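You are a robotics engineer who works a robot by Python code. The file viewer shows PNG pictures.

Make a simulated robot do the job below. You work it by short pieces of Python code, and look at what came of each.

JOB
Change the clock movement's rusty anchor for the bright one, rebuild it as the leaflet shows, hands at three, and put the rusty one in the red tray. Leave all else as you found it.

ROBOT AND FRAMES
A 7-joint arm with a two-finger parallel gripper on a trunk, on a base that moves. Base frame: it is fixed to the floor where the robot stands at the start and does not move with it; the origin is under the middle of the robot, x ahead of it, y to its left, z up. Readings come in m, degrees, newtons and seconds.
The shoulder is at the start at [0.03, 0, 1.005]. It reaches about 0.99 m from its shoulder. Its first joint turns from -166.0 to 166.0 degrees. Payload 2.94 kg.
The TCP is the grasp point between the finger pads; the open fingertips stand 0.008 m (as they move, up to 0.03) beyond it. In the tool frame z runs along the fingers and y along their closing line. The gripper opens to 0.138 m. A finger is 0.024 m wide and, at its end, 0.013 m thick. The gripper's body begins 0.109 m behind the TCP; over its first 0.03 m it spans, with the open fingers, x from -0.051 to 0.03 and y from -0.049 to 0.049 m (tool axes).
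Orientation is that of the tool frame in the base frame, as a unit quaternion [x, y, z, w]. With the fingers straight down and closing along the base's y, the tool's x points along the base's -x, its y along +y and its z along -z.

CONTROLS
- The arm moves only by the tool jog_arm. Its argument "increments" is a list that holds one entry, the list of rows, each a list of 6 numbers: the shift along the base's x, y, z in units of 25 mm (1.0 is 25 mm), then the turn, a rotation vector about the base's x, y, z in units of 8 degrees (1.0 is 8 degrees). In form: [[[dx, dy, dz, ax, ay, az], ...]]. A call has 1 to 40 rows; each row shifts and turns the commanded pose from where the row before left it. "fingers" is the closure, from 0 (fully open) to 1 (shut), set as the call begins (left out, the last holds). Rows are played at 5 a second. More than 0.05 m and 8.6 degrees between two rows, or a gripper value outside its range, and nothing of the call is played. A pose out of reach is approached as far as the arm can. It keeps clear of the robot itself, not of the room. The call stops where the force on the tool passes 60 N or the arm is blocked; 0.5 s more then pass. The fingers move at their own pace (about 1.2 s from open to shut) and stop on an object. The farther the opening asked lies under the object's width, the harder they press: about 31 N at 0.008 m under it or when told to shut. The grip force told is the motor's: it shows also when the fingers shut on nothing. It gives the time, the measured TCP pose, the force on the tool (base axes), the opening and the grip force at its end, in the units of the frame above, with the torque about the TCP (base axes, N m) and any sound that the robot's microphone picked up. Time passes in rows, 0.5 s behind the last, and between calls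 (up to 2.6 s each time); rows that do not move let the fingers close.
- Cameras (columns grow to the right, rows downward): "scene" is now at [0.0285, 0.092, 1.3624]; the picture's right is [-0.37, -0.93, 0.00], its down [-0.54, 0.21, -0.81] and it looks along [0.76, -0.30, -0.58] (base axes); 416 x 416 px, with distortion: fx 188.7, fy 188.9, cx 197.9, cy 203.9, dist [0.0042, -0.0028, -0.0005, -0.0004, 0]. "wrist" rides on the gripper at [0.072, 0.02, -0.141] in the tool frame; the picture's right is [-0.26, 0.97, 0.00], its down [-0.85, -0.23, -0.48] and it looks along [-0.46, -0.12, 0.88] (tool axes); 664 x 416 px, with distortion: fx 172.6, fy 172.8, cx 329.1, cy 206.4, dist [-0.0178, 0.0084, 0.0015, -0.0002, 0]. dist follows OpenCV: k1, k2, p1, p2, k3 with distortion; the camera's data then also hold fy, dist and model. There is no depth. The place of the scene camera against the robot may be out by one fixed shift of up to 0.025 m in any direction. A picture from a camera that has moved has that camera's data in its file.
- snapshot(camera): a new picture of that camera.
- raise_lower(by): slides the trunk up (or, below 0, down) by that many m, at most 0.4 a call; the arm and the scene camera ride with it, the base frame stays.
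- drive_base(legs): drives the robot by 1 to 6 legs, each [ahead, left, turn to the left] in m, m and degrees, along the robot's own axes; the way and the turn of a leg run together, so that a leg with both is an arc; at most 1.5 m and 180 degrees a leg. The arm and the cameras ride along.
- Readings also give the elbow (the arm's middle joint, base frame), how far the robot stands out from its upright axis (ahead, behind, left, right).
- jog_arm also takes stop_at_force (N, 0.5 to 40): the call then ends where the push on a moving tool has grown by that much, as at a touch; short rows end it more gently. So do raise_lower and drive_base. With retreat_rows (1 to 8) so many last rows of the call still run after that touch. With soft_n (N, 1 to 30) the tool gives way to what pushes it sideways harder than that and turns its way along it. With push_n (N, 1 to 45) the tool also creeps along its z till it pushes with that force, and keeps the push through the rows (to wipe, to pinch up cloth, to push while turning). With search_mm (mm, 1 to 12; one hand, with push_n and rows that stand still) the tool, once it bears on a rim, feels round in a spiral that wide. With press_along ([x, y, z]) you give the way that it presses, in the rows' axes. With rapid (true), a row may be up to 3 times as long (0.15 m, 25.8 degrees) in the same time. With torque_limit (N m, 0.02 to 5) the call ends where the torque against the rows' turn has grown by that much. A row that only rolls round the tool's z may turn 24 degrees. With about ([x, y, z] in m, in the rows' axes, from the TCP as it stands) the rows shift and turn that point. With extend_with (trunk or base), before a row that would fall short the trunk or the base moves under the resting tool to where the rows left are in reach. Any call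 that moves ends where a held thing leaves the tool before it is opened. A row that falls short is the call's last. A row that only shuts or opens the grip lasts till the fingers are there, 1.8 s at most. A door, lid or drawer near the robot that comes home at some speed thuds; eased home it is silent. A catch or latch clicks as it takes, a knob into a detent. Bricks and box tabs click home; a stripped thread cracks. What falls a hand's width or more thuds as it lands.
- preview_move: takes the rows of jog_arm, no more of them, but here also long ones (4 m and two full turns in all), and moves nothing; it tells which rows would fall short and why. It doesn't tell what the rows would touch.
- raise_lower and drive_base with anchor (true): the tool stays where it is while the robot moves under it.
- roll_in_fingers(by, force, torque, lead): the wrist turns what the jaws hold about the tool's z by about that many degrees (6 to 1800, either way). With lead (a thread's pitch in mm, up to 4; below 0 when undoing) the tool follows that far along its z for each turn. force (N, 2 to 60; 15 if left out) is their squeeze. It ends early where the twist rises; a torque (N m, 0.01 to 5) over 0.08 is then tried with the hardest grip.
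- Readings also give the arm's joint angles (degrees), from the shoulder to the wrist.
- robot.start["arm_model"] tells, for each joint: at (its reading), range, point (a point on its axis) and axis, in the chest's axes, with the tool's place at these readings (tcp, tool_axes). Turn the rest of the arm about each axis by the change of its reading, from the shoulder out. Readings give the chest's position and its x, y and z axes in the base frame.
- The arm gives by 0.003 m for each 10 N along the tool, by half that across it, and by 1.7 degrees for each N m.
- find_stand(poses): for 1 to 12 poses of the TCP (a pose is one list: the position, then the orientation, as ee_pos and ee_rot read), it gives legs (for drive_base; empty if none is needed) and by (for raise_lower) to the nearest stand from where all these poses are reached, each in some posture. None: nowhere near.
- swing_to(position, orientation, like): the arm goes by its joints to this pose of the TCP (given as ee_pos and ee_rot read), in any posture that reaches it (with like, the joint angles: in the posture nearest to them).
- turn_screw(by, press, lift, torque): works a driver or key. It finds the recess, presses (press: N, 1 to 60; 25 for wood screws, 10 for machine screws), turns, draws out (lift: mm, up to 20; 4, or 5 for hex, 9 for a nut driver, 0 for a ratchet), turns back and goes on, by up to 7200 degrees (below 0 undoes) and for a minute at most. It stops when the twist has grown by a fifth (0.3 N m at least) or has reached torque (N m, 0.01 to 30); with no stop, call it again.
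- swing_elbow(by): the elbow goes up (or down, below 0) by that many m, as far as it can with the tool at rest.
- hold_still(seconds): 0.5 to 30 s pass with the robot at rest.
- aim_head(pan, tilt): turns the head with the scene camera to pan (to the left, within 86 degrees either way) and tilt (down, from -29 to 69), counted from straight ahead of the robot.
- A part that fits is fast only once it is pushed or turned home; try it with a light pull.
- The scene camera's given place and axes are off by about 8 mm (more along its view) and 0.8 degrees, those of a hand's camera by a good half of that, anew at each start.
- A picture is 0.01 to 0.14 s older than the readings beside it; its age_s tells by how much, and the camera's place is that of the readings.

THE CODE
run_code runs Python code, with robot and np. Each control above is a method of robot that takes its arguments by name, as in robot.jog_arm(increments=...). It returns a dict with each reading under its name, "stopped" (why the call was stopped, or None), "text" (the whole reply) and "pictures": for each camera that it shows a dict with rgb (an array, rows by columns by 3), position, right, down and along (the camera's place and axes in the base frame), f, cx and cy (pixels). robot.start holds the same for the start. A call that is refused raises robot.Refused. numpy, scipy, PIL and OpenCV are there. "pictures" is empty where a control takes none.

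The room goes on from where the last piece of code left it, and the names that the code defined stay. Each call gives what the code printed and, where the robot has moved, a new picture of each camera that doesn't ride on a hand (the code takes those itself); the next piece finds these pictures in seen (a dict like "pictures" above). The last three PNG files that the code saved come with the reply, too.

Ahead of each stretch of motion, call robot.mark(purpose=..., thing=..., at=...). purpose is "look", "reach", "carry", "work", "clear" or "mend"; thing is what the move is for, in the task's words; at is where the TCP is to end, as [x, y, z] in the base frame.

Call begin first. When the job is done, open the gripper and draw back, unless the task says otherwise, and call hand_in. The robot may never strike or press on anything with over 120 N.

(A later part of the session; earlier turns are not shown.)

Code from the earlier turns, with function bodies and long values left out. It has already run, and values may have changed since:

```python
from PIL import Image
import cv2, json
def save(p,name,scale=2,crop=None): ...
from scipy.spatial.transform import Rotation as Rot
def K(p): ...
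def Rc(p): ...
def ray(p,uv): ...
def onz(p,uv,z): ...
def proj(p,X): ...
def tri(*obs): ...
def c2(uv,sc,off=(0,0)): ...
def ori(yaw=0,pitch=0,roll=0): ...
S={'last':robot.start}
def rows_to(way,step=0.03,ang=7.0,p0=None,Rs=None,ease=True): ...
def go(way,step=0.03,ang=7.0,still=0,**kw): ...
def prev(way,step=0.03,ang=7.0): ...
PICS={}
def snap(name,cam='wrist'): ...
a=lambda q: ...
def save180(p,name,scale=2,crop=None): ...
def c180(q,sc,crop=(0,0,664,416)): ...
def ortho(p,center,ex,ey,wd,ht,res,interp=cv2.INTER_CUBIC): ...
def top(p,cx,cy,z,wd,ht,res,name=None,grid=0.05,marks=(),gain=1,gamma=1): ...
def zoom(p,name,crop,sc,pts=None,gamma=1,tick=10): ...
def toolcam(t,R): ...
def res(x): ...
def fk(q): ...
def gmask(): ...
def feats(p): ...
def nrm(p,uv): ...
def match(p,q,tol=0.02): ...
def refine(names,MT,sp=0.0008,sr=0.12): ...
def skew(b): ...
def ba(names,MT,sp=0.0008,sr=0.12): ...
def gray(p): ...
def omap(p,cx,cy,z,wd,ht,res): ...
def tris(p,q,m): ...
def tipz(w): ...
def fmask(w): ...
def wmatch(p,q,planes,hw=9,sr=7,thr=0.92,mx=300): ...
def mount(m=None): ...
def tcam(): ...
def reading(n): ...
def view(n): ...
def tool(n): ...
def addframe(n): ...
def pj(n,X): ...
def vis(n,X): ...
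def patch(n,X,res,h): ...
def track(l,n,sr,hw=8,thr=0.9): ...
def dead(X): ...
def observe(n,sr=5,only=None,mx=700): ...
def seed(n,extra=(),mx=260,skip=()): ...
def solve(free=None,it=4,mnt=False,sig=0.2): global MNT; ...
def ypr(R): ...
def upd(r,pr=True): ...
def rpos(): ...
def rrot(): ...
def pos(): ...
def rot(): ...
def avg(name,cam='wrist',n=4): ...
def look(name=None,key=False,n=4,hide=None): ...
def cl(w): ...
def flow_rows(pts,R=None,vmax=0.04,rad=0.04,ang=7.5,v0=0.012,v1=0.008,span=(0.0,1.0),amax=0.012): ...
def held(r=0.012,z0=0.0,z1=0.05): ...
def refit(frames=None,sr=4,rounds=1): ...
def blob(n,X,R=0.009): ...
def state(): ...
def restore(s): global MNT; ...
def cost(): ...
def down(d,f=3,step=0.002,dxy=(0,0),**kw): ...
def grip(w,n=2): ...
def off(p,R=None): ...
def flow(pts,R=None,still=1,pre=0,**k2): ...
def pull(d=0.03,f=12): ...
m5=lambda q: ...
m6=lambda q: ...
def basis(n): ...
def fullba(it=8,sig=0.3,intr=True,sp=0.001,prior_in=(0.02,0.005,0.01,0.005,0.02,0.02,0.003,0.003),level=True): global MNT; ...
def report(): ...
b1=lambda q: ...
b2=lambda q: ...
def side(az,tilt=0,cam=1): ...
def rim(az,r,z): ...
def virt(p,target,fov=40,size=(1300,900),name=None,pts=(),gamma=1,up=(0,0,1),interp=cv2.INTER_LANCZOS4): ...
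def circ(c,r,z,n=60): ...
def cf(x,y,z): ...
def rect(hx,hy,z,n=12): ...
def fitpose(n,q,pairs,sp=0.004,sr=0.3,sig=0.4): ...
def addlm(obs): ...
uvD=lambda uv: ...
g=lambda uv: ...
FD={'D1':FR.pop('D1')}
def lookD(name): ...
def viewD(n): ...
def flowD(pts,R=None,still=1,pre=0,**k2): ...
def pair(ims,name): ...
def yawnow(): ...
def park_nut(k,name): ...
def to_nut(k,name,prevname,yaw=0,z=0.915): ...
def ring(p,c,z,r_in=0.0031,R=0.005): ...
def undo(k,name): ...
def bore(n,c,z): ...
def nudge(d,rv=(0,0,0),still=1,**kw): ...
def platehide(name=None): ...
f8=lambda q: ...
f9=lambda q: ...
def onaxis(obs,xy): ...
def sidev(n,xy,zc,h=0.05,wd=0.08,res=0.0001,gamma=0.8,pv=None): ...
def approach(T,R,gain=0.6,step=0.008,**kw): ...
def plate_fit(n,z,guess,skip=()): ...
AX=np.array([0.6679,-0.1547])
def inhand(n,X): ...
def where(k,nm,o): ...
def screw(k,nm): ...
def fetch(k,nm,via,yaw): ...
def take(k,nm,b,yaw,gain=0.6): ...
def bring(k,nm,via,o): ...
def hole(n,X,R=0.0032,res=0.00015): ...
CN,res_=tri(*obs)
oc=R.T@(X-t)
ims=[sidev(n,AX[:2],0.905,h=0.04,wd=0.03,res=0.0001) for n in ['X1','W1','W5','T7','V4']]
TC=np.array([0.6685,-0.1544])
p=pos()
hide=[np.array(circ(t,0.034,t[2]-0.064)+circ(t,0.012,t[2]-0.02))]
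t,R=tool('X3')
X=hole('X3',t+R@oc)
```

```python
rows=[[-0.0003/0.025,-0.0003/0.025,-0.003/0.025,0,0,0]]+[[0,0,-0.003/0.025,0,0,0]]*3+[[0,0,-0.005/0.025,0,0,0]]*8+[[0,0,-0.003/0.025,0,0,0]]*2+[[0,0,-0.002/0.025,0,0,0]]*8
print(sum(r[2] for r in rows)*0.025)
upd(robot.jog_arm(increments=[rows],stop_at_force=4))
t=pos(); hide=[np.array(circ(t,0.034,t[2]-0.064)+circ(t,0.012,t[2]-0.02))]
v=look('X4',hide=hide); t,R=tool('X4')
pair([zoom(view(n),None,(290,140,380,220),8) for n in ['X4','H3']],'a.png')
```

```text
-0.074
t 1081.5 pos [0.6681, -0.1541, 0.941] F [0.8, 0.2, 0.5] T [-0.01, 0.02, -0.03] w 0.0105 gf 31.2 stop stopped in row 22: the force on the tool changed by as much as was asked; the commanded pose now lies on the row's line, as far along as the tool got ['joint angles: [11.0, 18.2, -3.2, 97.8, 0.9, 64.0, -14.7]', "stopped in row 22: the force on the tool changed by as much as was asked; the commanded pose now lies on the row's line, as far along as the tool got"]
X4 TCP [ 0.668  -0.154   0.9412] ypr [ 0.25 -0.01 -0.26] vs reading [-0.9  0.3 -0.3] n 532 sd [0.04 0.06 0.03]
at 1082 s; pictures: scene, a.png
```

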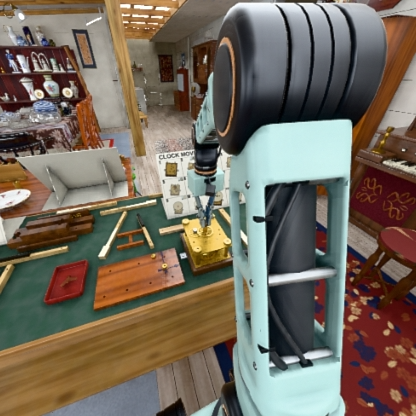

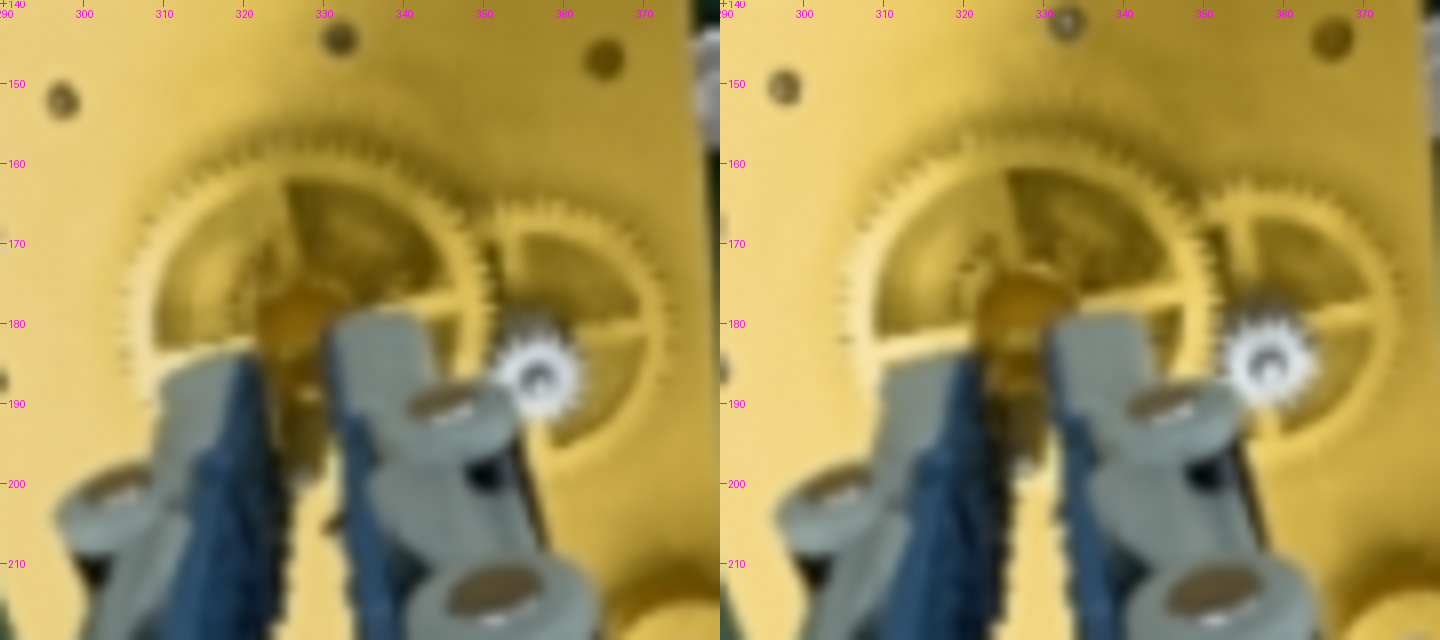

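```python
robot.mark(purpose='clear',thing='cannon pinion with hour wheel',at=[0.668,-0.154,0.99])
grip(0.028,1)
v=look('X5')
pair([top(view(n),0.668,-0.14,0.879,0.11,0.08,0.00015,None,grid=0.02) for n in ['X5','H2']],'a.png')
for n in FD:
    f=FD[n]; tm,Rm=mount(); R=f['R']@Rm.T; print(n,np.round(f['t']-R@tm,4),np.round(np.degrees(np.arctan2(R[1,2],R[0,2])),2),np.round(np.degrees(np.arcsin(R[2,2])),2),np.round(np.degrees(np.arcsin(R[2,0])),2))
ims=[Image.fromarray(PICS[n]['rgb']) for n in ['D1','D3','D5','D7','D8','D9']]
W=Image.new('RGB',(664*2,416*3))
for i,im in enumerate(ims): W.paste(im,(664*(i%2),416*(i//2)))
W.save('b.png')
```

```text
t 1082.1 pos [0.6681, -0.154, 0.9409] F [0.4, -0.7, -0.1] T [-0.02, 0.01, -0.02] w 0.0284 gf 0.5 stop None ['mean force: [0.04, 0.13, -0.16]', 'joint angles: [11.0, 18.2, -3.2, 97.8, 0.9, 64.0, -14.7]']
X5 TCP [ 0.6679 -0.1539  0.9412] ypr [ 0.25 -0.01 -0.25] vs reading [-0.9  0.3 -0.3] n 532 sd [0.04 0.06 0.03]
D1 [ 0.587  -0.281   0.8952] 56.44 -0.21 0.16
D2 [ 0.6148 -0.2427  0.8982] 56.54 -0.29 -0.19
D3 [ 0.616  -0.2424  0.8985] 56.81 -0.02 -0.28
D4 [ 0.6161 -0.2425  0.9118] 56.57 -0.66 -0.26
D5 [ 0.6152 -0.2428  0.9444] 56.56 1.09 0.09
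D6 [ 0.4939 -0.4786  0.8262] 20.06 1.21 -0.06
D7 [ 0.4942 -0.4814  0.8124] 20.07 1.3 -0.06
D8 [ 0.495  -0.4796  0.8118] 20.03 -0.05 -0.13
D9 [ 0.4482 -0.4972  0.8121] 20.06 -0.1 -0.13
at 1082 s; pictures: scene, a.png, b.png
```

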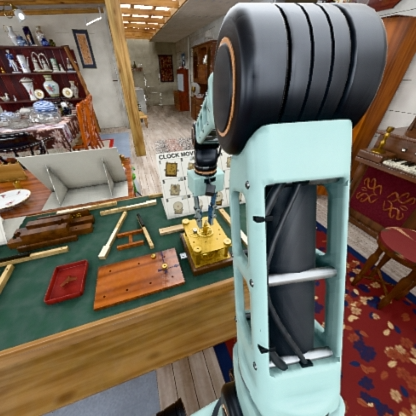

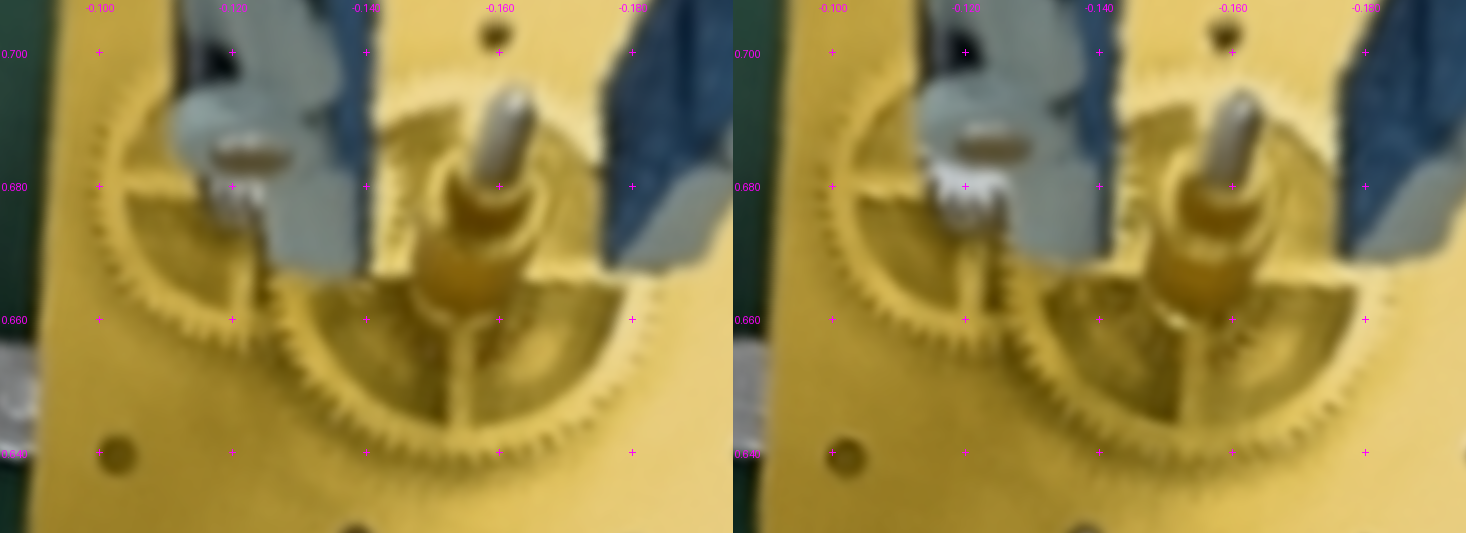

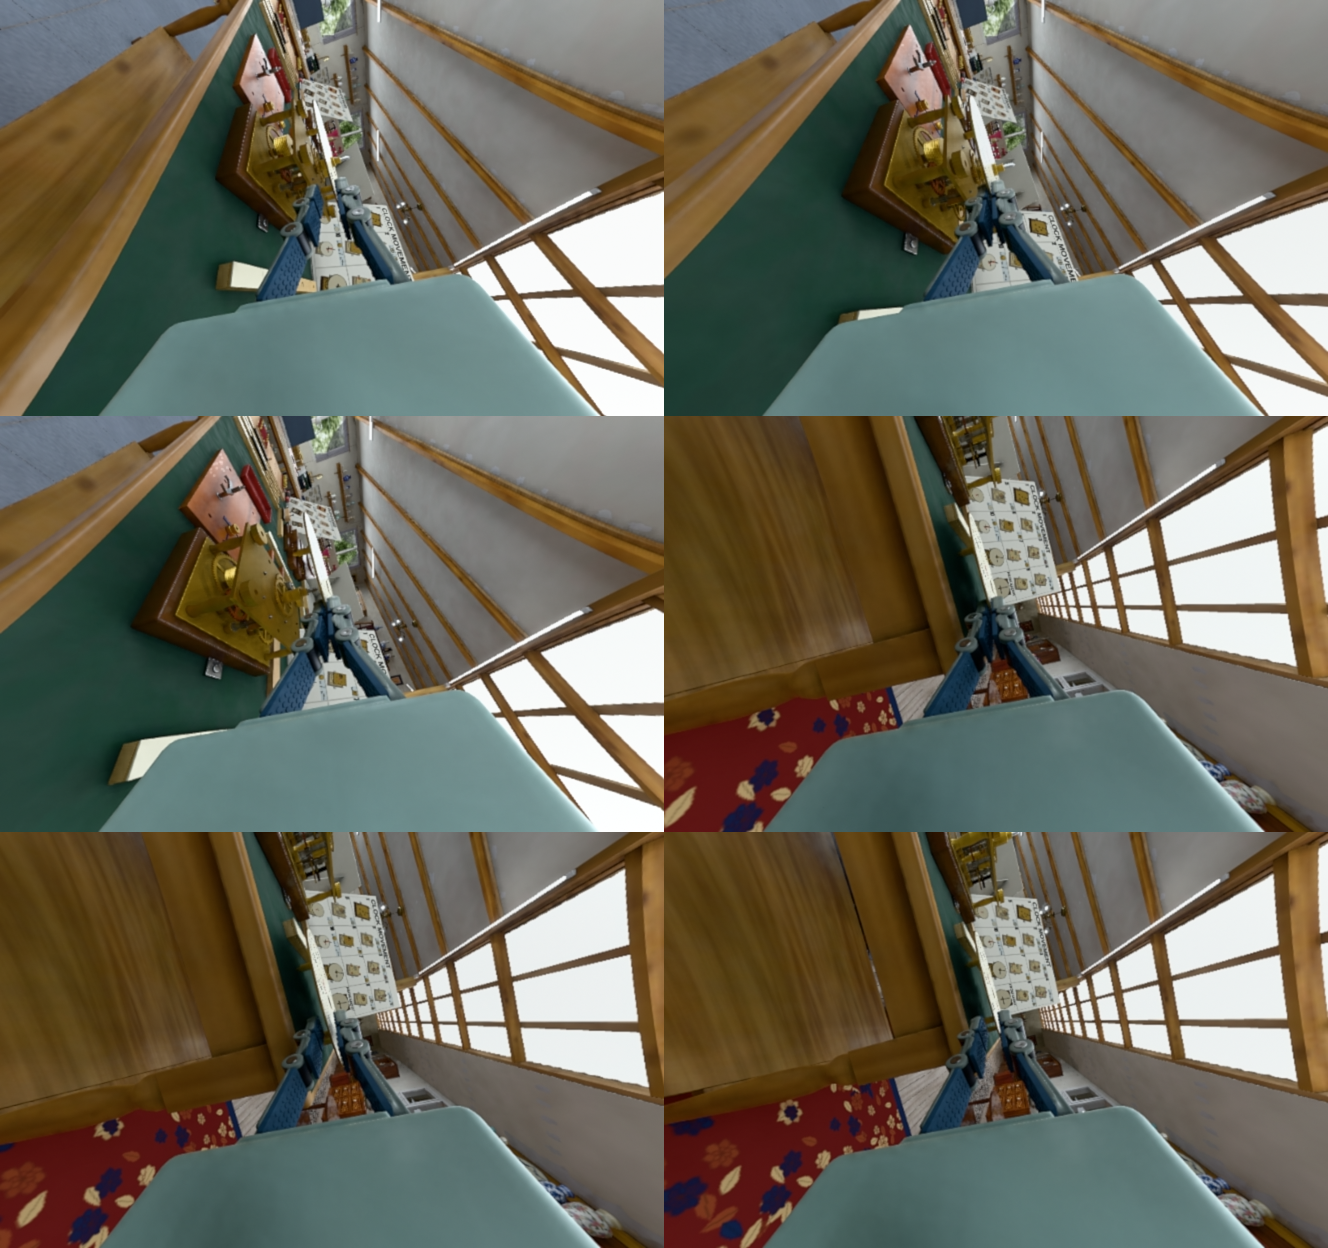

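```python
ims=[Image.fromarray(virt(viewD(n),[0.66,-0.16,0.895],fov=60,size=(1300,430),gamma=0.7)['rgb']) for n in ['D5','D4','D3']]
W=Image.new('RGB',(1300,430*3))
for i,im in enumerate(ims): W.paste(im,(0,430*i))
W.save('a.png')
ims=[Image.fromarray(virt(viewD(n),[0.58,-0.45,0.80],fov=60,size=(1300,400),gamma=0.7)['rgb']) for n in ['D9','D8','D7']]
W=Image.new('RGB',(1300,400*3))
for i,im in enumerate(ims): W.paste(im,(0,400*i))
W.save('b.png')
pair([top(view('U5'),0.59,-0.445,0.8142,0.22,0.22,0.0003,None,grid=0.05),top(view('M3'),AX[0],AX[1],0.9008,0.22,0.22,0.0003,None,grid=0.05)],'c.png')
```

```text
at 1082 s; pictures: a.png, b.png, c.png
```

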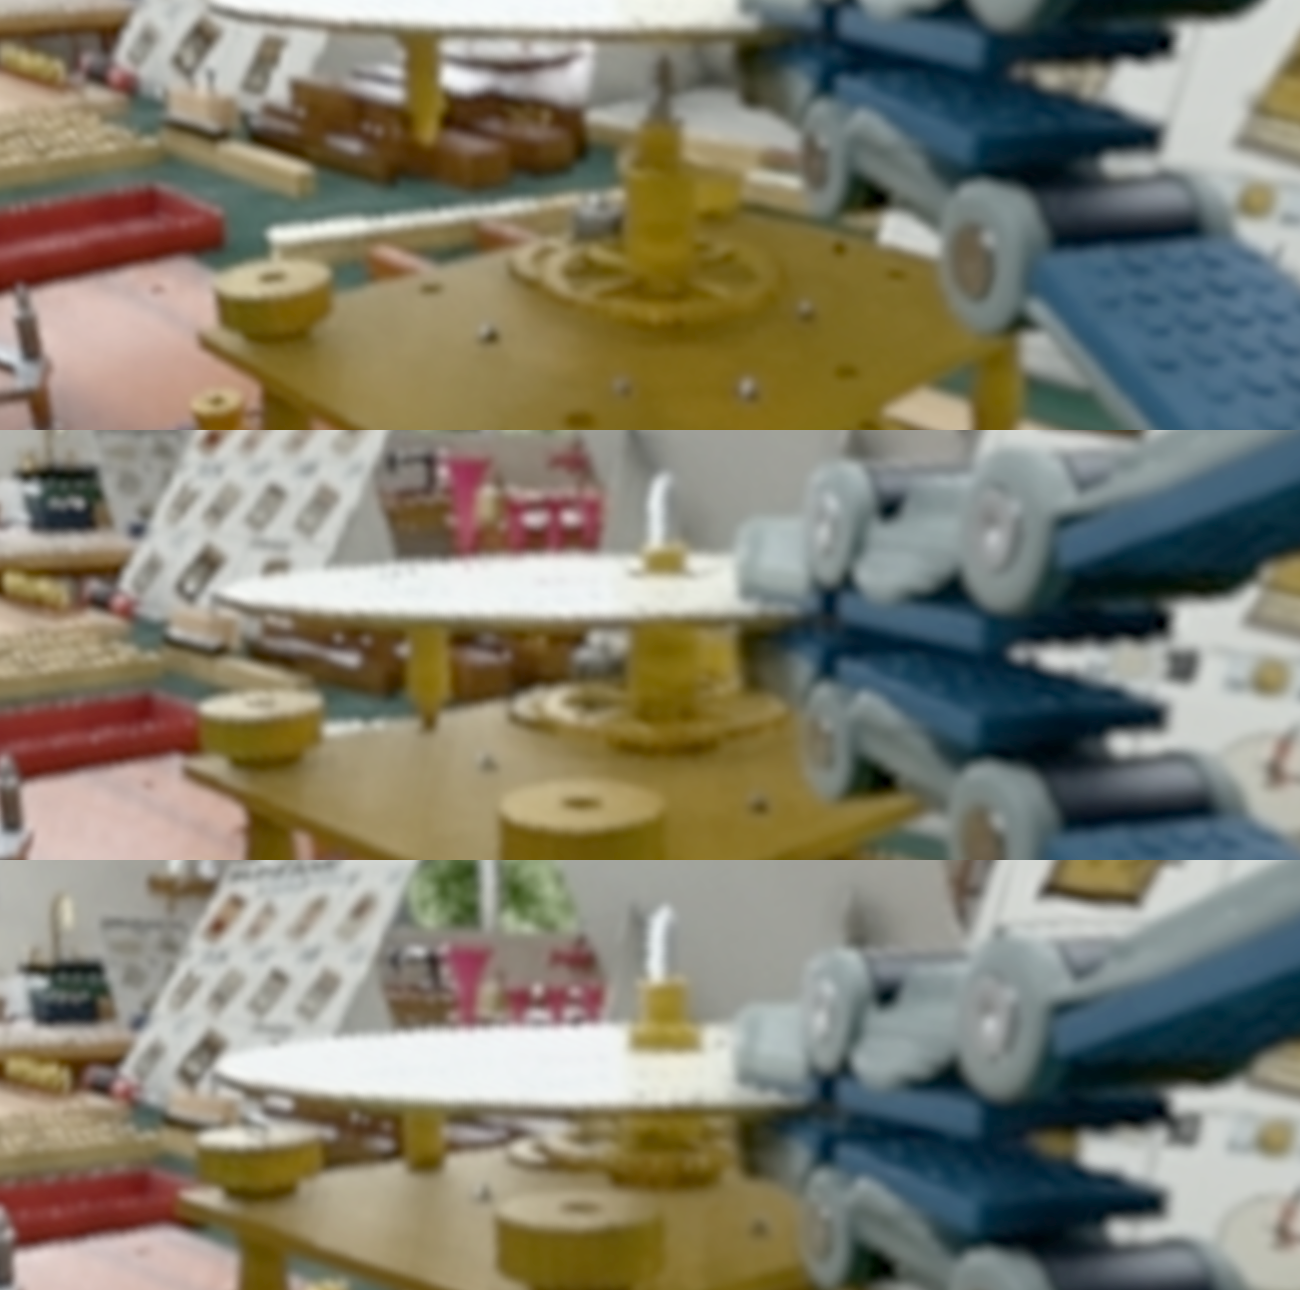

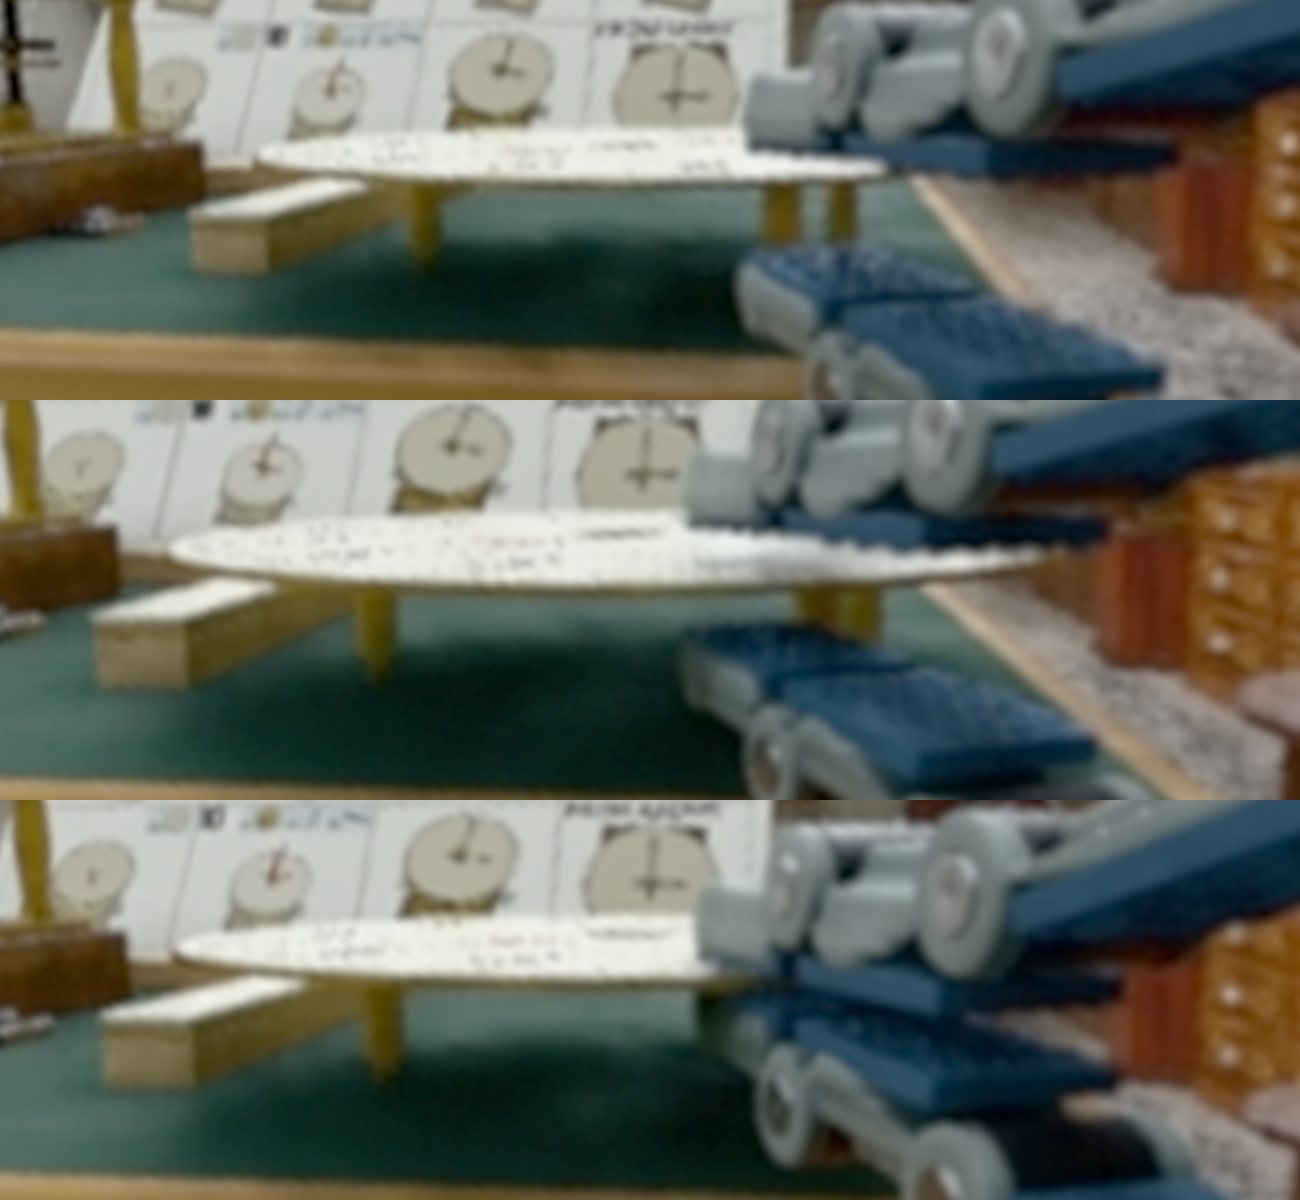

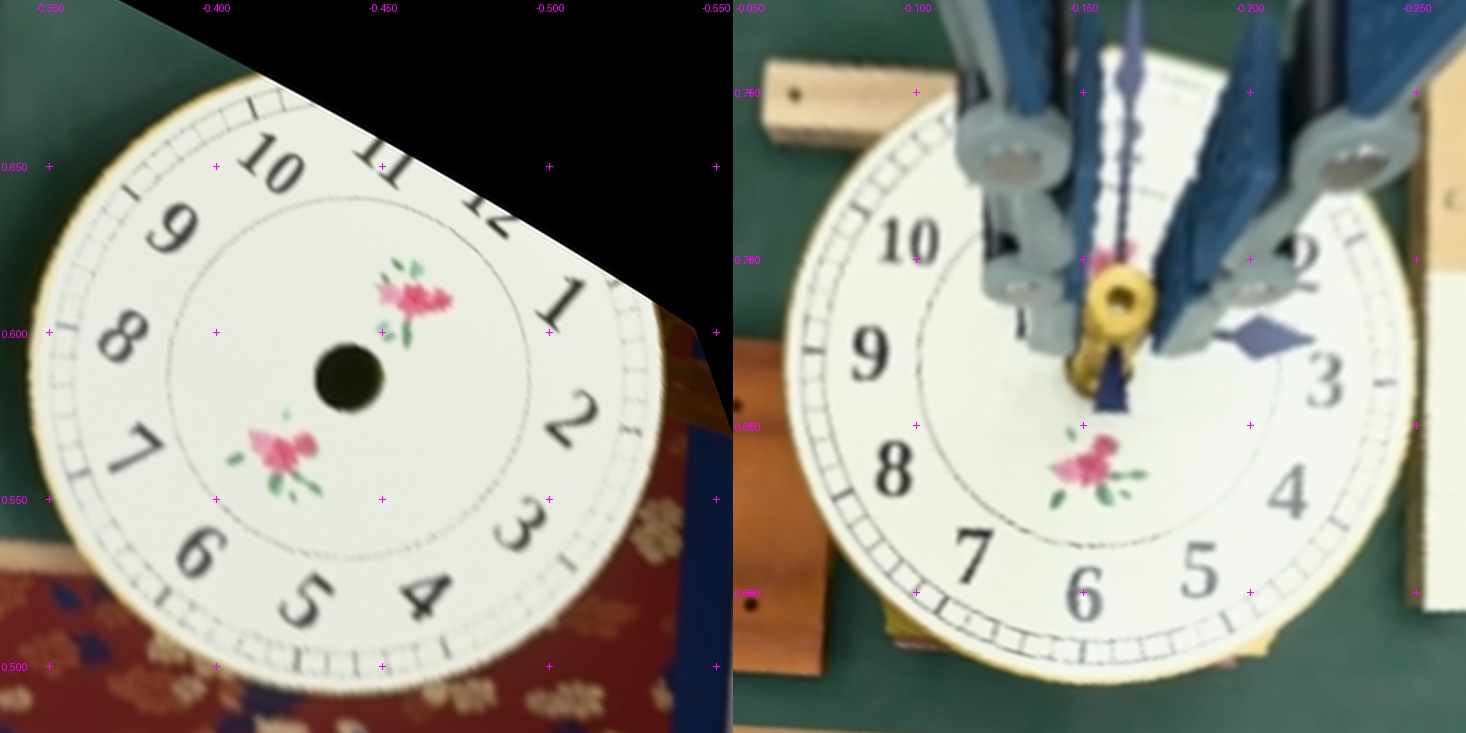

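```python
S.pop('est',None)
p=pos(); P9=np.array([0.4502,-0.4924,0.8157])
pts=[[p[0],p[1],1.025],[0.53,-0.36,1.01],[0.435,-0.498,0.92],[0.432,-0.499,0.825],P9]
rows=flow_rows(pts,side(20),span=(0.15,0.72),v0=0.01,v1=0.005,vmax=0.036)
print(len(rows))
r=robot.preview_move(increments=[rows]); print(r['text'])
q=p.copy(); R=rot()
for w in rows:
    q=q+np.array(w[:3])*0.025; R=Rot.from_rotvec(np.array(w[3:])*8,degrees=True).as_matrix()@R
    print(np.round(q,3),'tip',np.round(q+R[:,2]*0.034,3),'cam',np.round(q+R@[0.072,0.02,-0.141],3),'wrist',np.round(q-R[:,2]*0.33,2))
```

```text
26
every row is in reach
[ 0.668 -0.154  0.948] tip [ 0.668 -0.154  0.914] cam [ 0.596 -0.134  1.089] wrist [ 0.67 -0.15  1.28]
[ 0.668 -0.154  0.964] tip [ 0.668 -0.154  0.93 ] cam [ 0.596 -0.134  1.105] wrist [ 0.67 -0.15  1.29]
[ 0.668 -0.154  0.989] tip [ 0.668 -0.154  0.955] cam [ 0.596 -0.134  1.13 ] wrist [ 0.67 -0.15  1.32]
[ 0.663 -0.161  1.013] tip [ 0.663 -0.161  0.979] cam [ 0.59  -0.142  1.154] wrist [ 0.66 -0.16  1.34]
[ 0.65  -0.181  1.023] tip [ 0.652 -0.178  0.989] cam [ 0.569 -0.17   1.16 ] wrist [ 0.63 -0.21  1.35]
[ 0.635 -0.203  1.021] tip [ 0.64  -0.197  0.988] cam [ 0.546 -0.198  1.154] wrist [ 0.59 -0.26  1.34]
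[ 0.621 -0.225  1.02 ] tip [ 0.628 -0.216  0.988] cam [ 0.524 -0.226  1.146] wrist [ 0.55 -0.31  1.33]
[ 0.606 -0.246  1.018] tip [ 0.616 -0.235  0.988] cam [ 0.501 -0.253  1.138] wrist [ 0.51 -0.35  1.31]
[ 0.592 -0.268  1.017] tip [ 0.604 -0.255  0.988] cam [ 0.478 -0.278  1.129] wrist [ 0.47 -0.39  1.3 ]
[ 0.577 -0.29   1.015] tip [ 0.592 -0.275  0.989] cam [ 0.456 -0.302  1.119] wrist [ 0.43 -0.43  1.27]
[ 0.562 -0.312  1.014] tip [ 0.58  -0.296  0.989] cam [ 0.434 -0.325  1.108] wrist [ 0.39 -0.47  1.25]
[ 0.548 -0.333  1.012] tip [ 0.568 -0.317  0.99 ] cam [ 0.413 -0.347  1.097] wrist [ 0.35 -0.5   1.22]
[ 0.533 -0.355  1.007] tip [ 0.556 -0.338  0.989] cam [ 0.393 -0.367  1.082] wrist [ 0.31 -0.52  1.19]
[ 0.519 -0.375  0.999] tip [ 0.544 -0.358  0.984] cam [ 0.374 -0.384  1.064] wrist [ 0.28 -0.54  1.15]
[ 0.506 -0.395  0.987] tip [ 0.533 -0.378  0.975] cam [ 0.356 -0.4    1.042] wrist [ 0.24 -0.56  1.1 ]
[ 0.493 -0.414  0.975] tip [ 0.522 -0.398  0.966] cam [ 0.34  -0.414  1.02 ] wrist [ 0.21 -0.57  1.06]
[ 0.48  -0.433  0.962] tip [ 0.51  -0.418  0.957] cam [ 0.324 -0.426  0.998] wrist [ 0.19 -0.57  1.02]
[ 0.467 -0.452  0.95 ] tip [ 0.498 -0.439  0.948] cam [ 0.31  -0.438  0.976] wrist [ 0.16 -0.58  0.97]
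[ 0.454 -0.471  0.937] tip [ 0.486 -0.459  0.937] cam [ 0.296 -0.452  0.957] wrist [ 0.14 -0.58  0.94]
[ 0.442 -0.487  0.921] tip [ 0.474 -0.476  0.921] cam [ 0.285 -0.468  0.941] wrist [ 0.13 -0.6   0.92]
[ 0.435 -0.497  0.897] tip [ 0.467 -0.485  0.897] cam [ 0.278 -0.477  0.917] wrist [ 0.13 -0.61  0.9 ]
[ 0.433 -0.499  0.871] tip [ 0.465 -0.487  0.871] cam [ 0.276 -0.479  0.891] wrist [ 0.12 -0.61  0.87]
[ 0.434 -0.498  0.845] tip [ 0.465 -0.487  0.845] cam [ 0.276 -0.479  0.865] wrist [ 0.12 -0.61  0.85]
[ 0.438 -0.497  0.825] tip [ 0.47  -0.485  0.825] cam [ 0.281 -0.477  0.845] wrist [ 0.13 -0.61  0.82]
[ 0.447 -0.494  0.817] tip [ 0.479 -0.482  0.817] cam [ 0.29  -0.474  0.837] wrist [ 0.14 -0.61  0.82]
[ 0.45  -0.492  0.816] tip [ 0.482 -0.481  0.816] cam [ 0.293 -0.473  0.836] wrist [ 0.14 -0.61  0.82]
at 1082 s; pictures: scene
```

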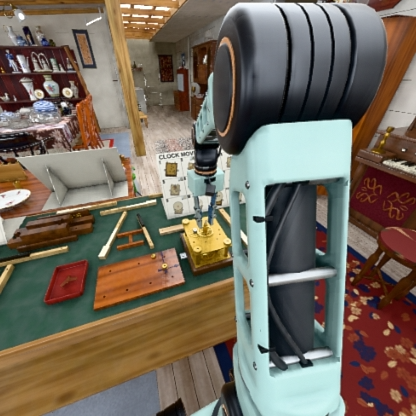

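```python
robot.mark(purpose='reach',thing='dial',at=[0.496,-0.476,0.816])
upd(robot.jog_arm(increments=[rows+[[0.]*6]*2],fingers=cl(0.02)))
print(S['last']['text'])
v=lookD('E1')
ims=[Image.fromarray(virt(viewD(n),[0.58,-0.45,0.80],fov=60,size=(1300,400),gamma=0.7)['rgb']) for n in ['E1','D9']]
W=Image.new('RGB',(1300,400*2))
for i,im in enumerate(ims): W.paste(im,(0,400*i))
W.save('b.png'); save(v,'a.png',1.5)
```

```text
t 1087.8 pos [0.4522, -0.4932, 0.8149] F [0.1, 0.2, 0.1] T [-0.01, 0.0, 0.01] w 0.0205 gf 0.0 stop None ['mean force: [-0.07, -0.07, -0.01]', 'joint angles: [92.2, 68.3, 1.6, 82.9, 69.9, 99.1, -62.3]']
time: 1087.8
ee_pos: [0.4522, -0.4932, 0.8149]
ee_rot: [0.405, 0.579, 0.58, 0.404]
contact_force: [0.1, 0.2, 0.1]
mean force: [-0.07, -0.07, -0.01]
torque: [-0.01, 0.0, 0.01]
grip_width: 0.0205
finger_force: 0.0
joint angles: [92.2, 68.3, 1.6, 82.9, 69.9, 99.1, -62.3]
elbow: [0.1934, -0.3868, 1.1044]
joints allow a turn about the tool's z of: [230.0, -170.0]
trunk travel left (down, up): [-0.225, 0.229]
robot x, y, heading: [0.175, -0.0385, 0.0]
stands out: [0.306, 0.283, 0.283, 0.602]
chest position: [0.1762, -0.0401, 1.0045]
chest axes: [[1.0, -0.0016, -0.0001], [0.0016, 1.0, 0.0], [0.0001, 0.0, 1.0]]
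head pan, tilt: [-21.6, 35.4]
E1 [ 0.449  -0.4976  0.8122] [  0.14   0.08 -36.34]
at 1088 s; pictures: scene, b.png, a.png
```

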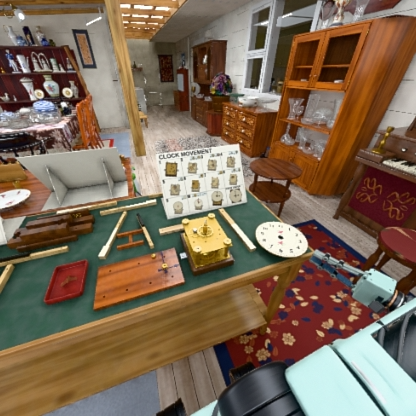

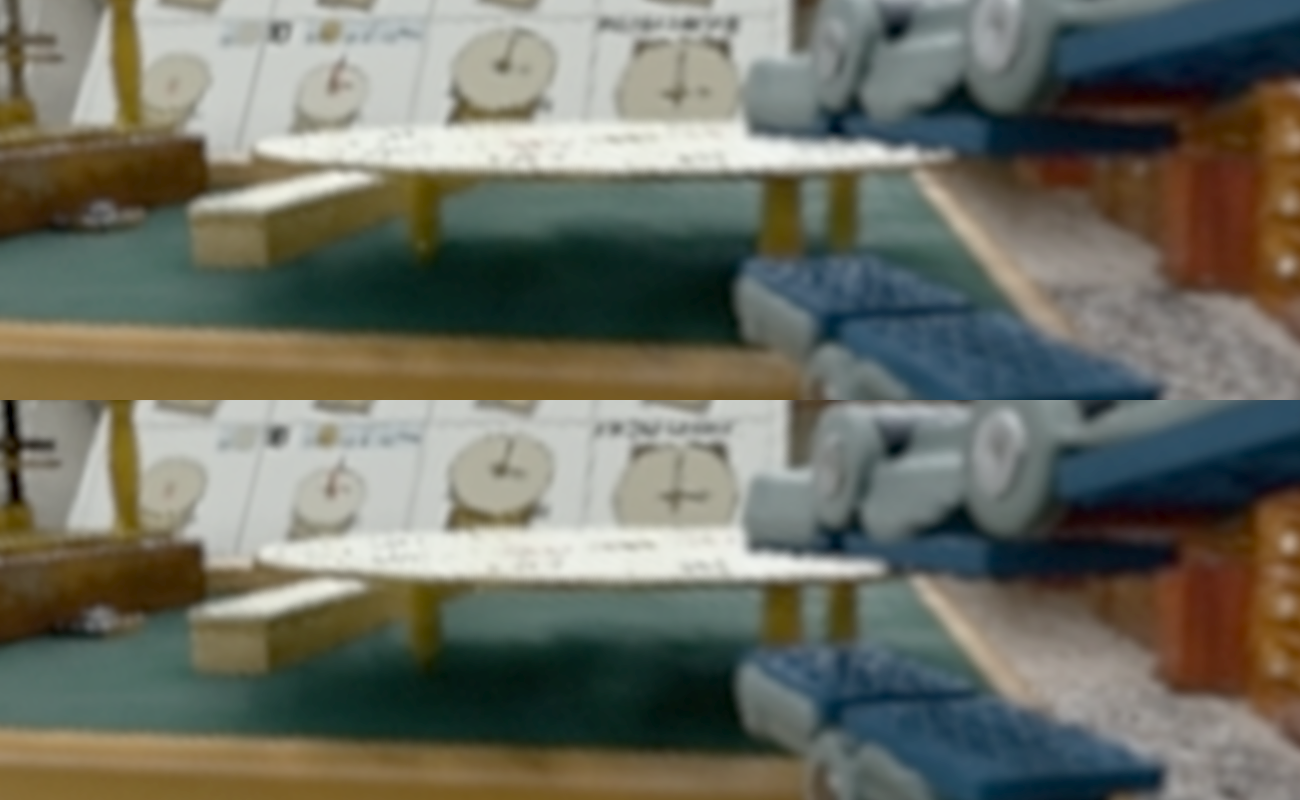

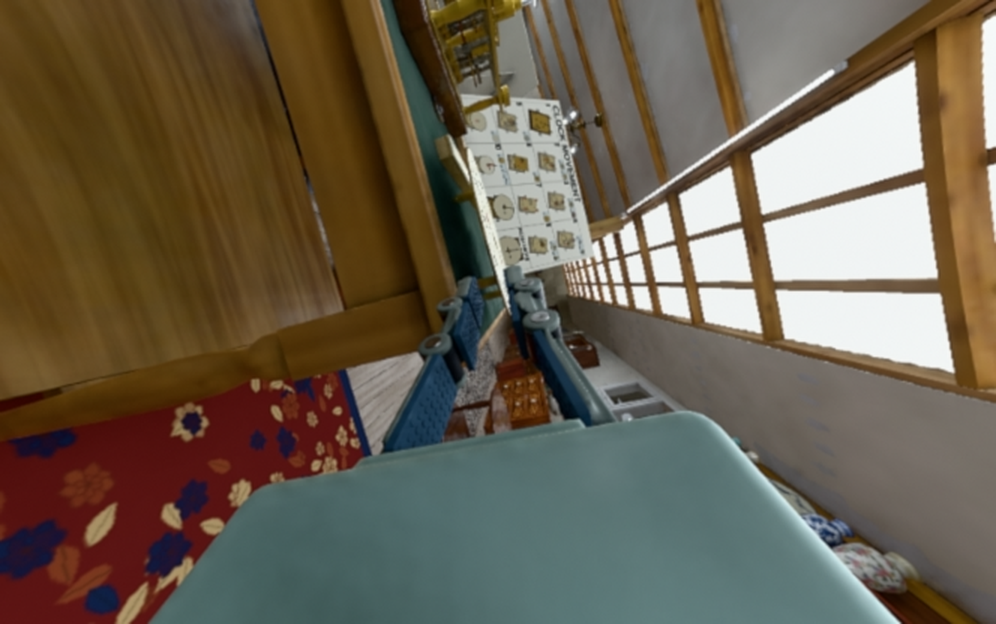

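```python
def rays_all(p):
    H,W=p['rgb'].shape[:2]; u,v=np.meshgrid(np.arange(W),np.arange(H))
    K=np.array([[p['f'],0,p['cx']],[0,p.get('fy',p['f']),p['cy']],[0,0,1]])
    xy=cv2.undistortPoints(np.stack([u,v],-1).reshape(-1,1,2).astype(np.float64),K,np.array(p['dist'],float)).reshape(H,W,2)
    d=xy[...,0:1]*np.array(p['right'])+xy[...,1:2]*np.array(p['down'])+np.array(p['along'])
    return d/np.linalg.norm(d,axis=-1,keepdims=True)
def boxhit(o,d,lo,hi):
    with np.errstate(divide='ignore',invalid='ignore'):
        a=(np.array(lo)-o)/d; b=(np.array(hi)-o)/d
    t0=np.minimum(a,b).max(-1); t1=np.maximum(a,b).min(-1)
    return np.where((t1>=t0)&(t0>0),t0,np.inf)
def depthmap(p,dial=None):
    o=np.array(p['position']); d=rays_all(p)
    T=[np.full(d.shape[:2],3.0),boxhit(o,d,[-3,-3,-0.1],[4,3,0.0]),boxhit(o,d,[0.528,-0.55,0.745],[1.25,1.2,0.778]),
       boxhit(o,d,[0.56,-0.53,0.1],[1.2,1.2,0.745]),boxhit(o,d,[0.585,-0.222,0.77],[0.752,-0.088,0.873]),boxhit(o,d,[0.92,-0.40,0.77],[0.97,-0.06,0.97]),
       boxhit(o,d,[0.655,-0.168,0.87],[0.681,-0.142,0.935])]
    if dial is not None: T.append(boxhit(o,d,[dial[0]-0.085,dial[1]-0.085,0.78],[dial[0]+0.085,dial[1]+0.085,0.815]))
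    T=np.array(T); return o+d*T.min(0)[...,None],T.argmin(0)
def gripmask(shape=(416,664)):
    m=np.ones(shape,np.uint8)
    cv2.fillPoly(m,[np.array([[85,416],[160,315],[228,295],[275,205],[300,178],[345,168],[372,185],[415,268],[475,265],[612,416]],np.int32)],0); return m
def gray(p,s=0.9):
    g=cv2.GaussianBlur(p['rgb'].astype(np.float32).mean(-1),(0,0),s); g=np.log(g+12)
    return g-cv2.GaussianBlur(g,(0,0),7)
def align(A,B,dial=None,skip=(3,),hide=(),init=None,show=None):
    X,lab=depthmap(A,dial); m=gripmask()
    for h in hide: cv2.fillPoly(m,[np.array(h,np.int32)],0)
    m=cv2.erode(m,np.ones((5,5),np.uint8),borderValue=0)
    Rb=np.array([B['right'],B['down'],B['along']]).T; tb=np.array(B['position'],float)
    for s in (2.0,0.9):
        ga,gb=gray(A,s),gray(B,s); gy,gx=np.gradient(ga); G=np.hypot(gx,gy)
        sel=(m>0)&(G>0.02/s)&~np.isin(lab,skip); P=X[sel]; I=ga[sel]; by,bx=np.gradient(gb)
        def pr(R,t):
            q=dict(B); q['position']=t; q['right'],q['down'],q['along']=R.T; return proj(q,P)
        smp=lambda im,uv: ndi.map_coordinates(im,[uv[:,1],uv[:,0]],order=1,mode='nearest')
        for it in range(8):
            uv=pr(Rb,tb); ok=smp(m.astype(np.float32),uv)>0.99; r=smp(gb,uv)-I; g=np.stack([smp(bx,uv),smp(by,uv)],1); J=np.zeros((len(P),6))
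            for j in range(3):
                e=np.zeros(3); e[j]=1e-4
                J[:,j]=((pr(Rb,tb+e)-uv)*g).sum(1)/1e-4; J[:,3+j]=((pr(Rot.from_rotvec(e).as_matrix()@Rb,tb)-uv)*g).sum(1)/1e-4
            sc=0.02+0.35*G[sel]; w=ok/(sc**2+r*r)
            Hh=J.T@(J*w[:,None]); dx=-np.linalg.solve(Hh,J.T@(w*r)); tb=tb+dx[:3]; Rb=Rot.from_rotvec(dx[3:]).as_matrix()@Rb
    tm,Rm=mount(); R=Rb@Rm.T; t=tb-R@tm
    if show:
        im=A['rgb'].copy()//2; im[sel]=np.where((np.abs(r)<sc)[:,None],[0,255,0],[255,0,0]); Image.fromarray(im).resize((1328,832),Image.NEAREST).save(show)
    return t,R,np.sqrt(np.diag(np.linalg.inv(Hh)))[:3]*1e3*3,np.bincount(lab[sel])
import scipy.ndimage as ndi
def azel(R): return np.round([np.degrees(np.arctan2(R[1,2],R[0,2])),np.degrees(np.arcsin(R[2,2])),np.degrees(np.arcsin(R[2,0]))],2)
def toolD(n):
    f=FD[n]; tm,Rm=mount(); R=f['R']@Rm.T; return f['t']-R@tm,R
DP=(0.5865,-0.4398)
t,R,sd,c=align(viewD('D9'),viewD('E1'),DP,show='a.png'); print('E1 by D9',t,azel(R),sd,c,'reading',toolD('E1')[0],azel(toolD('E1')[1]),'D9',toolD('D9')[0],azel(toolD('D9')[1]))
t,R,sd,c=align(viewD('D8'),viewD('D7'),DP); print('D7 by D8',t,azel(R),sd,c,'reading',toolD('D7')[0],azel(toolD('D7')[1]),'D8',toolD('D8')[0])
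```

```text
E1 by D9 [ 0.4492 -0.4978  0.8107] [20.25 -0.03  0.18] [0.059  0.0956 0.0409] [39761  8290  3262     0  3656  3316   322  2598] reading [ 0.449  -0.4976  0.8122] [20.16  0.02  0.16] D9 [ 0.4482 -0.4972  0.8121] [20.06 -0.1  -0.13]
D7 by D8 [ 0.4947 -0.4803  0.8124] [20.05  1.34 -0.06] [0.0719 0.0918 0.0371] [38948  6317  3341     0  3819  3947    17  3572] reading [ 0.4942 -0.4814  0.8124] [20.07  1.3  -0.06] D8 [ 0.495  -0.4796  0.8118]
at 1088 s; pictures: a.png
```

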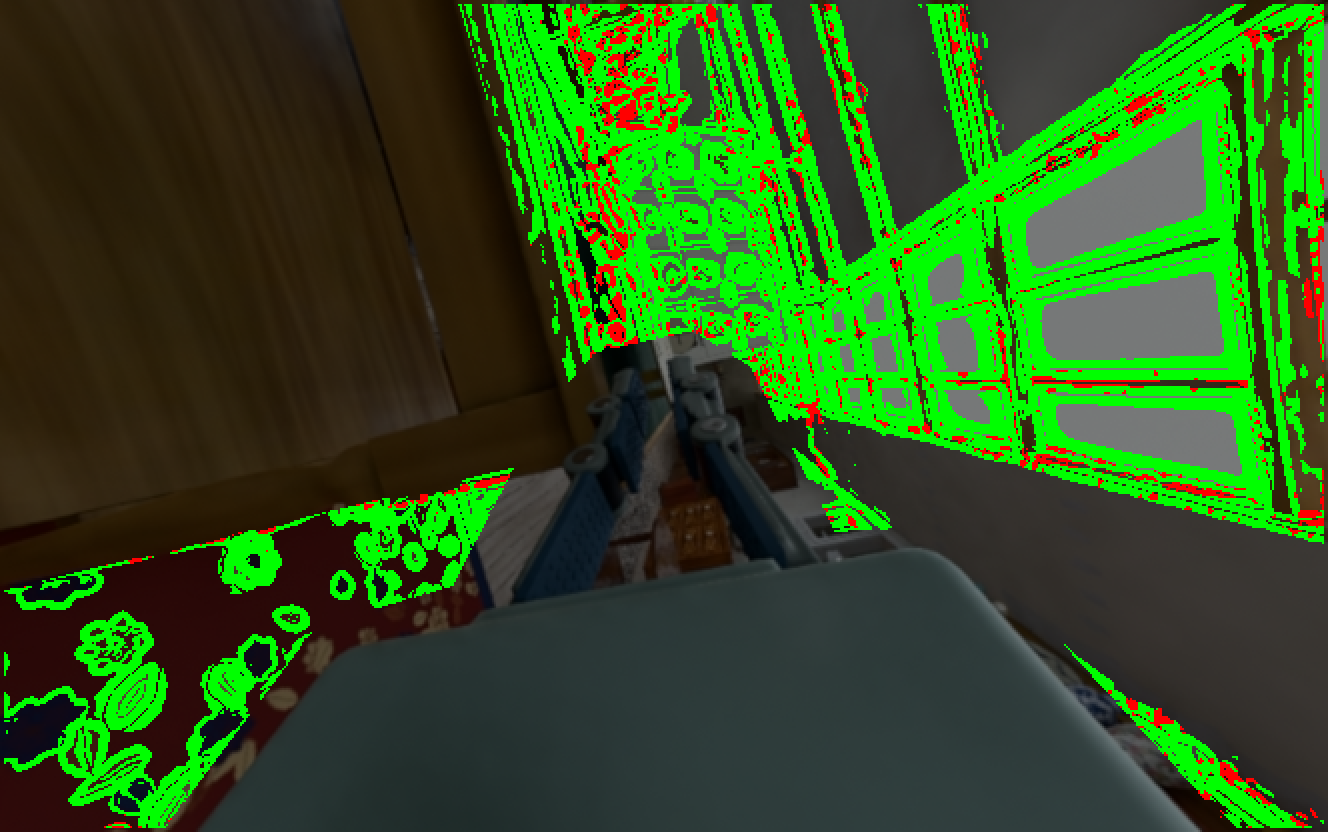

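```python
t,R,sd,c=align(viewD('D9'),viewD('E1'),DP)
T7=np.array([0.4947,-0.4803,0.8128]); d=T7-t
rv=Rot.from_matrix(side(20.05)@R.T).as_rotvec(degrees=True)*0.8
fr=np.array([0.12,0.22,0.26,0.22,0.12,0.06]); fz=np.array([0.5,0.5,0,0,0,0])
rows=[[float(x) for x in np.r_[d[0]*a/0.025,d[1]*a/0.025,d[2]*b/0.025,rv*b/8]] for a,b in zip(fr,fz)]
upd(robot.jog_arm(increments=[rows+[[0.]*6]],stop_at_force=4))
v=lookD('E2')
t,R,sd,c=align(viewD('D8'),viewD('E2'),DP); print('E2 by D8',t,azel(R),sd,'err mm',np.round((t-T7)*1e3,2))
ims=[Image.fromarray(virt(viewD(n),[0.58,-0.45,0.80],fov=60,size=(1300,400),gamma=0.7)['rgb']) for n in ['E2','D8']]
W=Image.new('RGB',(1300,400*2))
for i,im in enumerate(ims): W.paste(im,(0,400*i))
W.save('b.png')
```

```text
t 1090.2 pos [0.4945, -0.4743, 0.8176] F [0.1, -0.6, 0.8] T [0.0, -0.04, 0.02] w 0.0205 gf 0.1 stop None ['joint angles: [89.1, 66.5, 3.7, 87.3, 72.5, 94.9, -63.8]']
E2 [ 0.4925 -0.4793  0.8141] [  0.12   0.16 -36.35]
E2 by D8 [ 0.4931 -0.4802  0.8132] [20.22 -0.03  0.18] [0.0587 0.083  0.0347] err mm [-1.6   0.11  0.35]
at 1090 s; pictures: scene, b.png
```

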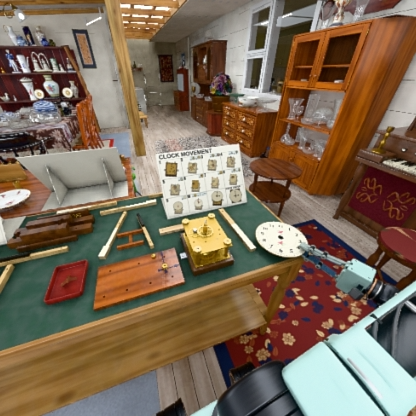

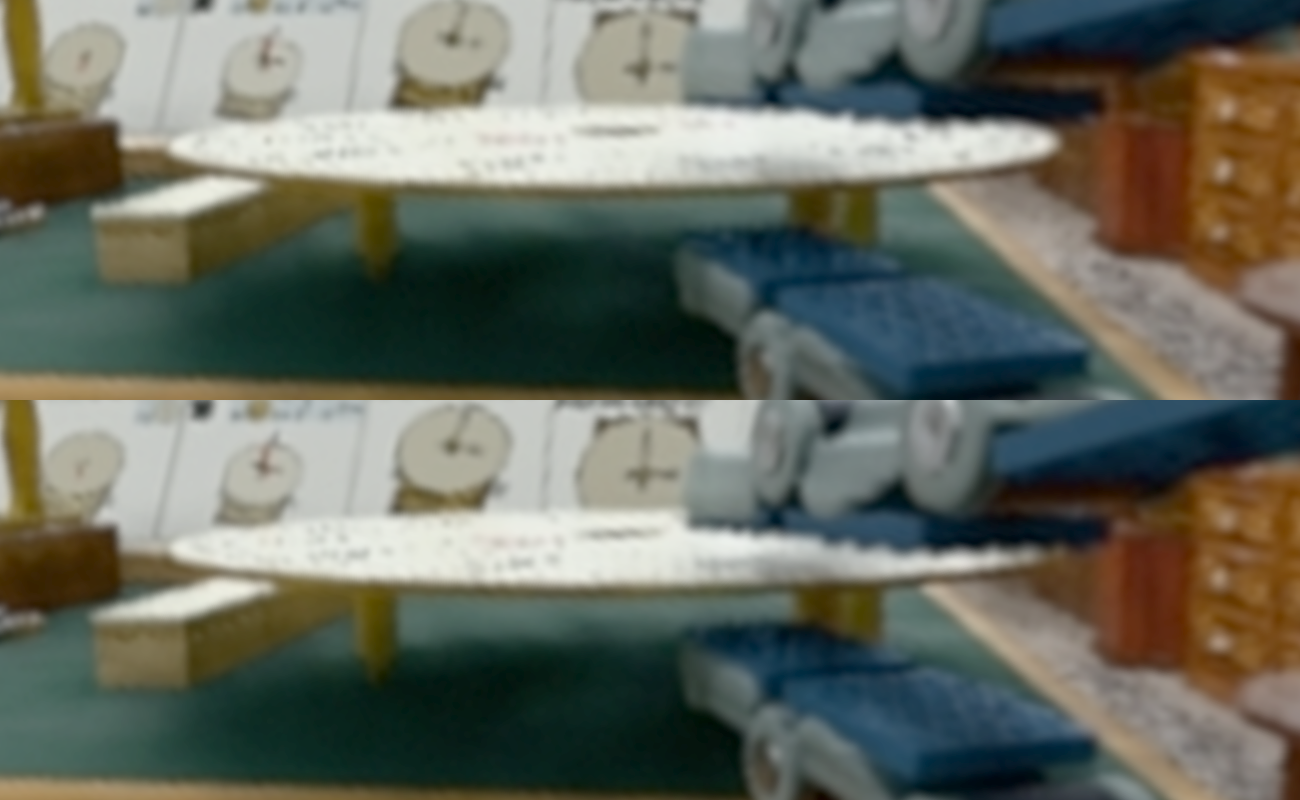

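```python
upd(robot.jog_arm(increments=[[[0.0014/0.025,0,-0.0002/0.025,0,0,0]]+[[0.]*6]*3],fingers=1.0))
v=lookD('E3')
t3,R3,sd,c=align(viewD('D8'),viewD('E3'),DP); print('E3 by D8',t3,azel(R3),sd,'err mm',np.round((t3-T7)*1e3,2))
t,R,sd,c=align(viewD('D8'),viewD('E3'),DP,skip=(3,7)); print('without dial',t,azel(R))
ims=[Image.fromarray(virt(viewD(n),[0.58,-0.45,0.80],fov=60,size=(1300,400),gamma=0.7)['rgb']) for n in ['E3','D7']]
W=Image.new('RGB',(1300,400*2))
for i,im in enumerate(ims): W.paste(im,(0,400*i))
W.save('b.png')
```

```text
t 1091.1 pos [0.4968, -0.4756, 0.8167] F [1.1, 0.6, 0.9] T [-0.04, -0.01, -0.01] w 0.0018 gf 27.3 stop None ['mean force: [0.04, -0.21, -0.46]', 'joint angles: [88.9, 66.5, 3.8, 87.3, 72.6, 94.7, -63.8]']
E3 [ 0.4947 -0.4798  0.8139] [  0.07   0.07 -36.32]
E3 by D8 [ 0.4958 -0.4796  0.8131] [20.2  -0.05  0.08] [0.0582 0.0842 0.0347] err mm [1.12 0.71 0.28]
without dial [ 0.4958 -0.4796  0.8133] [20.2  -0.06  0.08]
at 1091 s; pictures: scene, b.png
```

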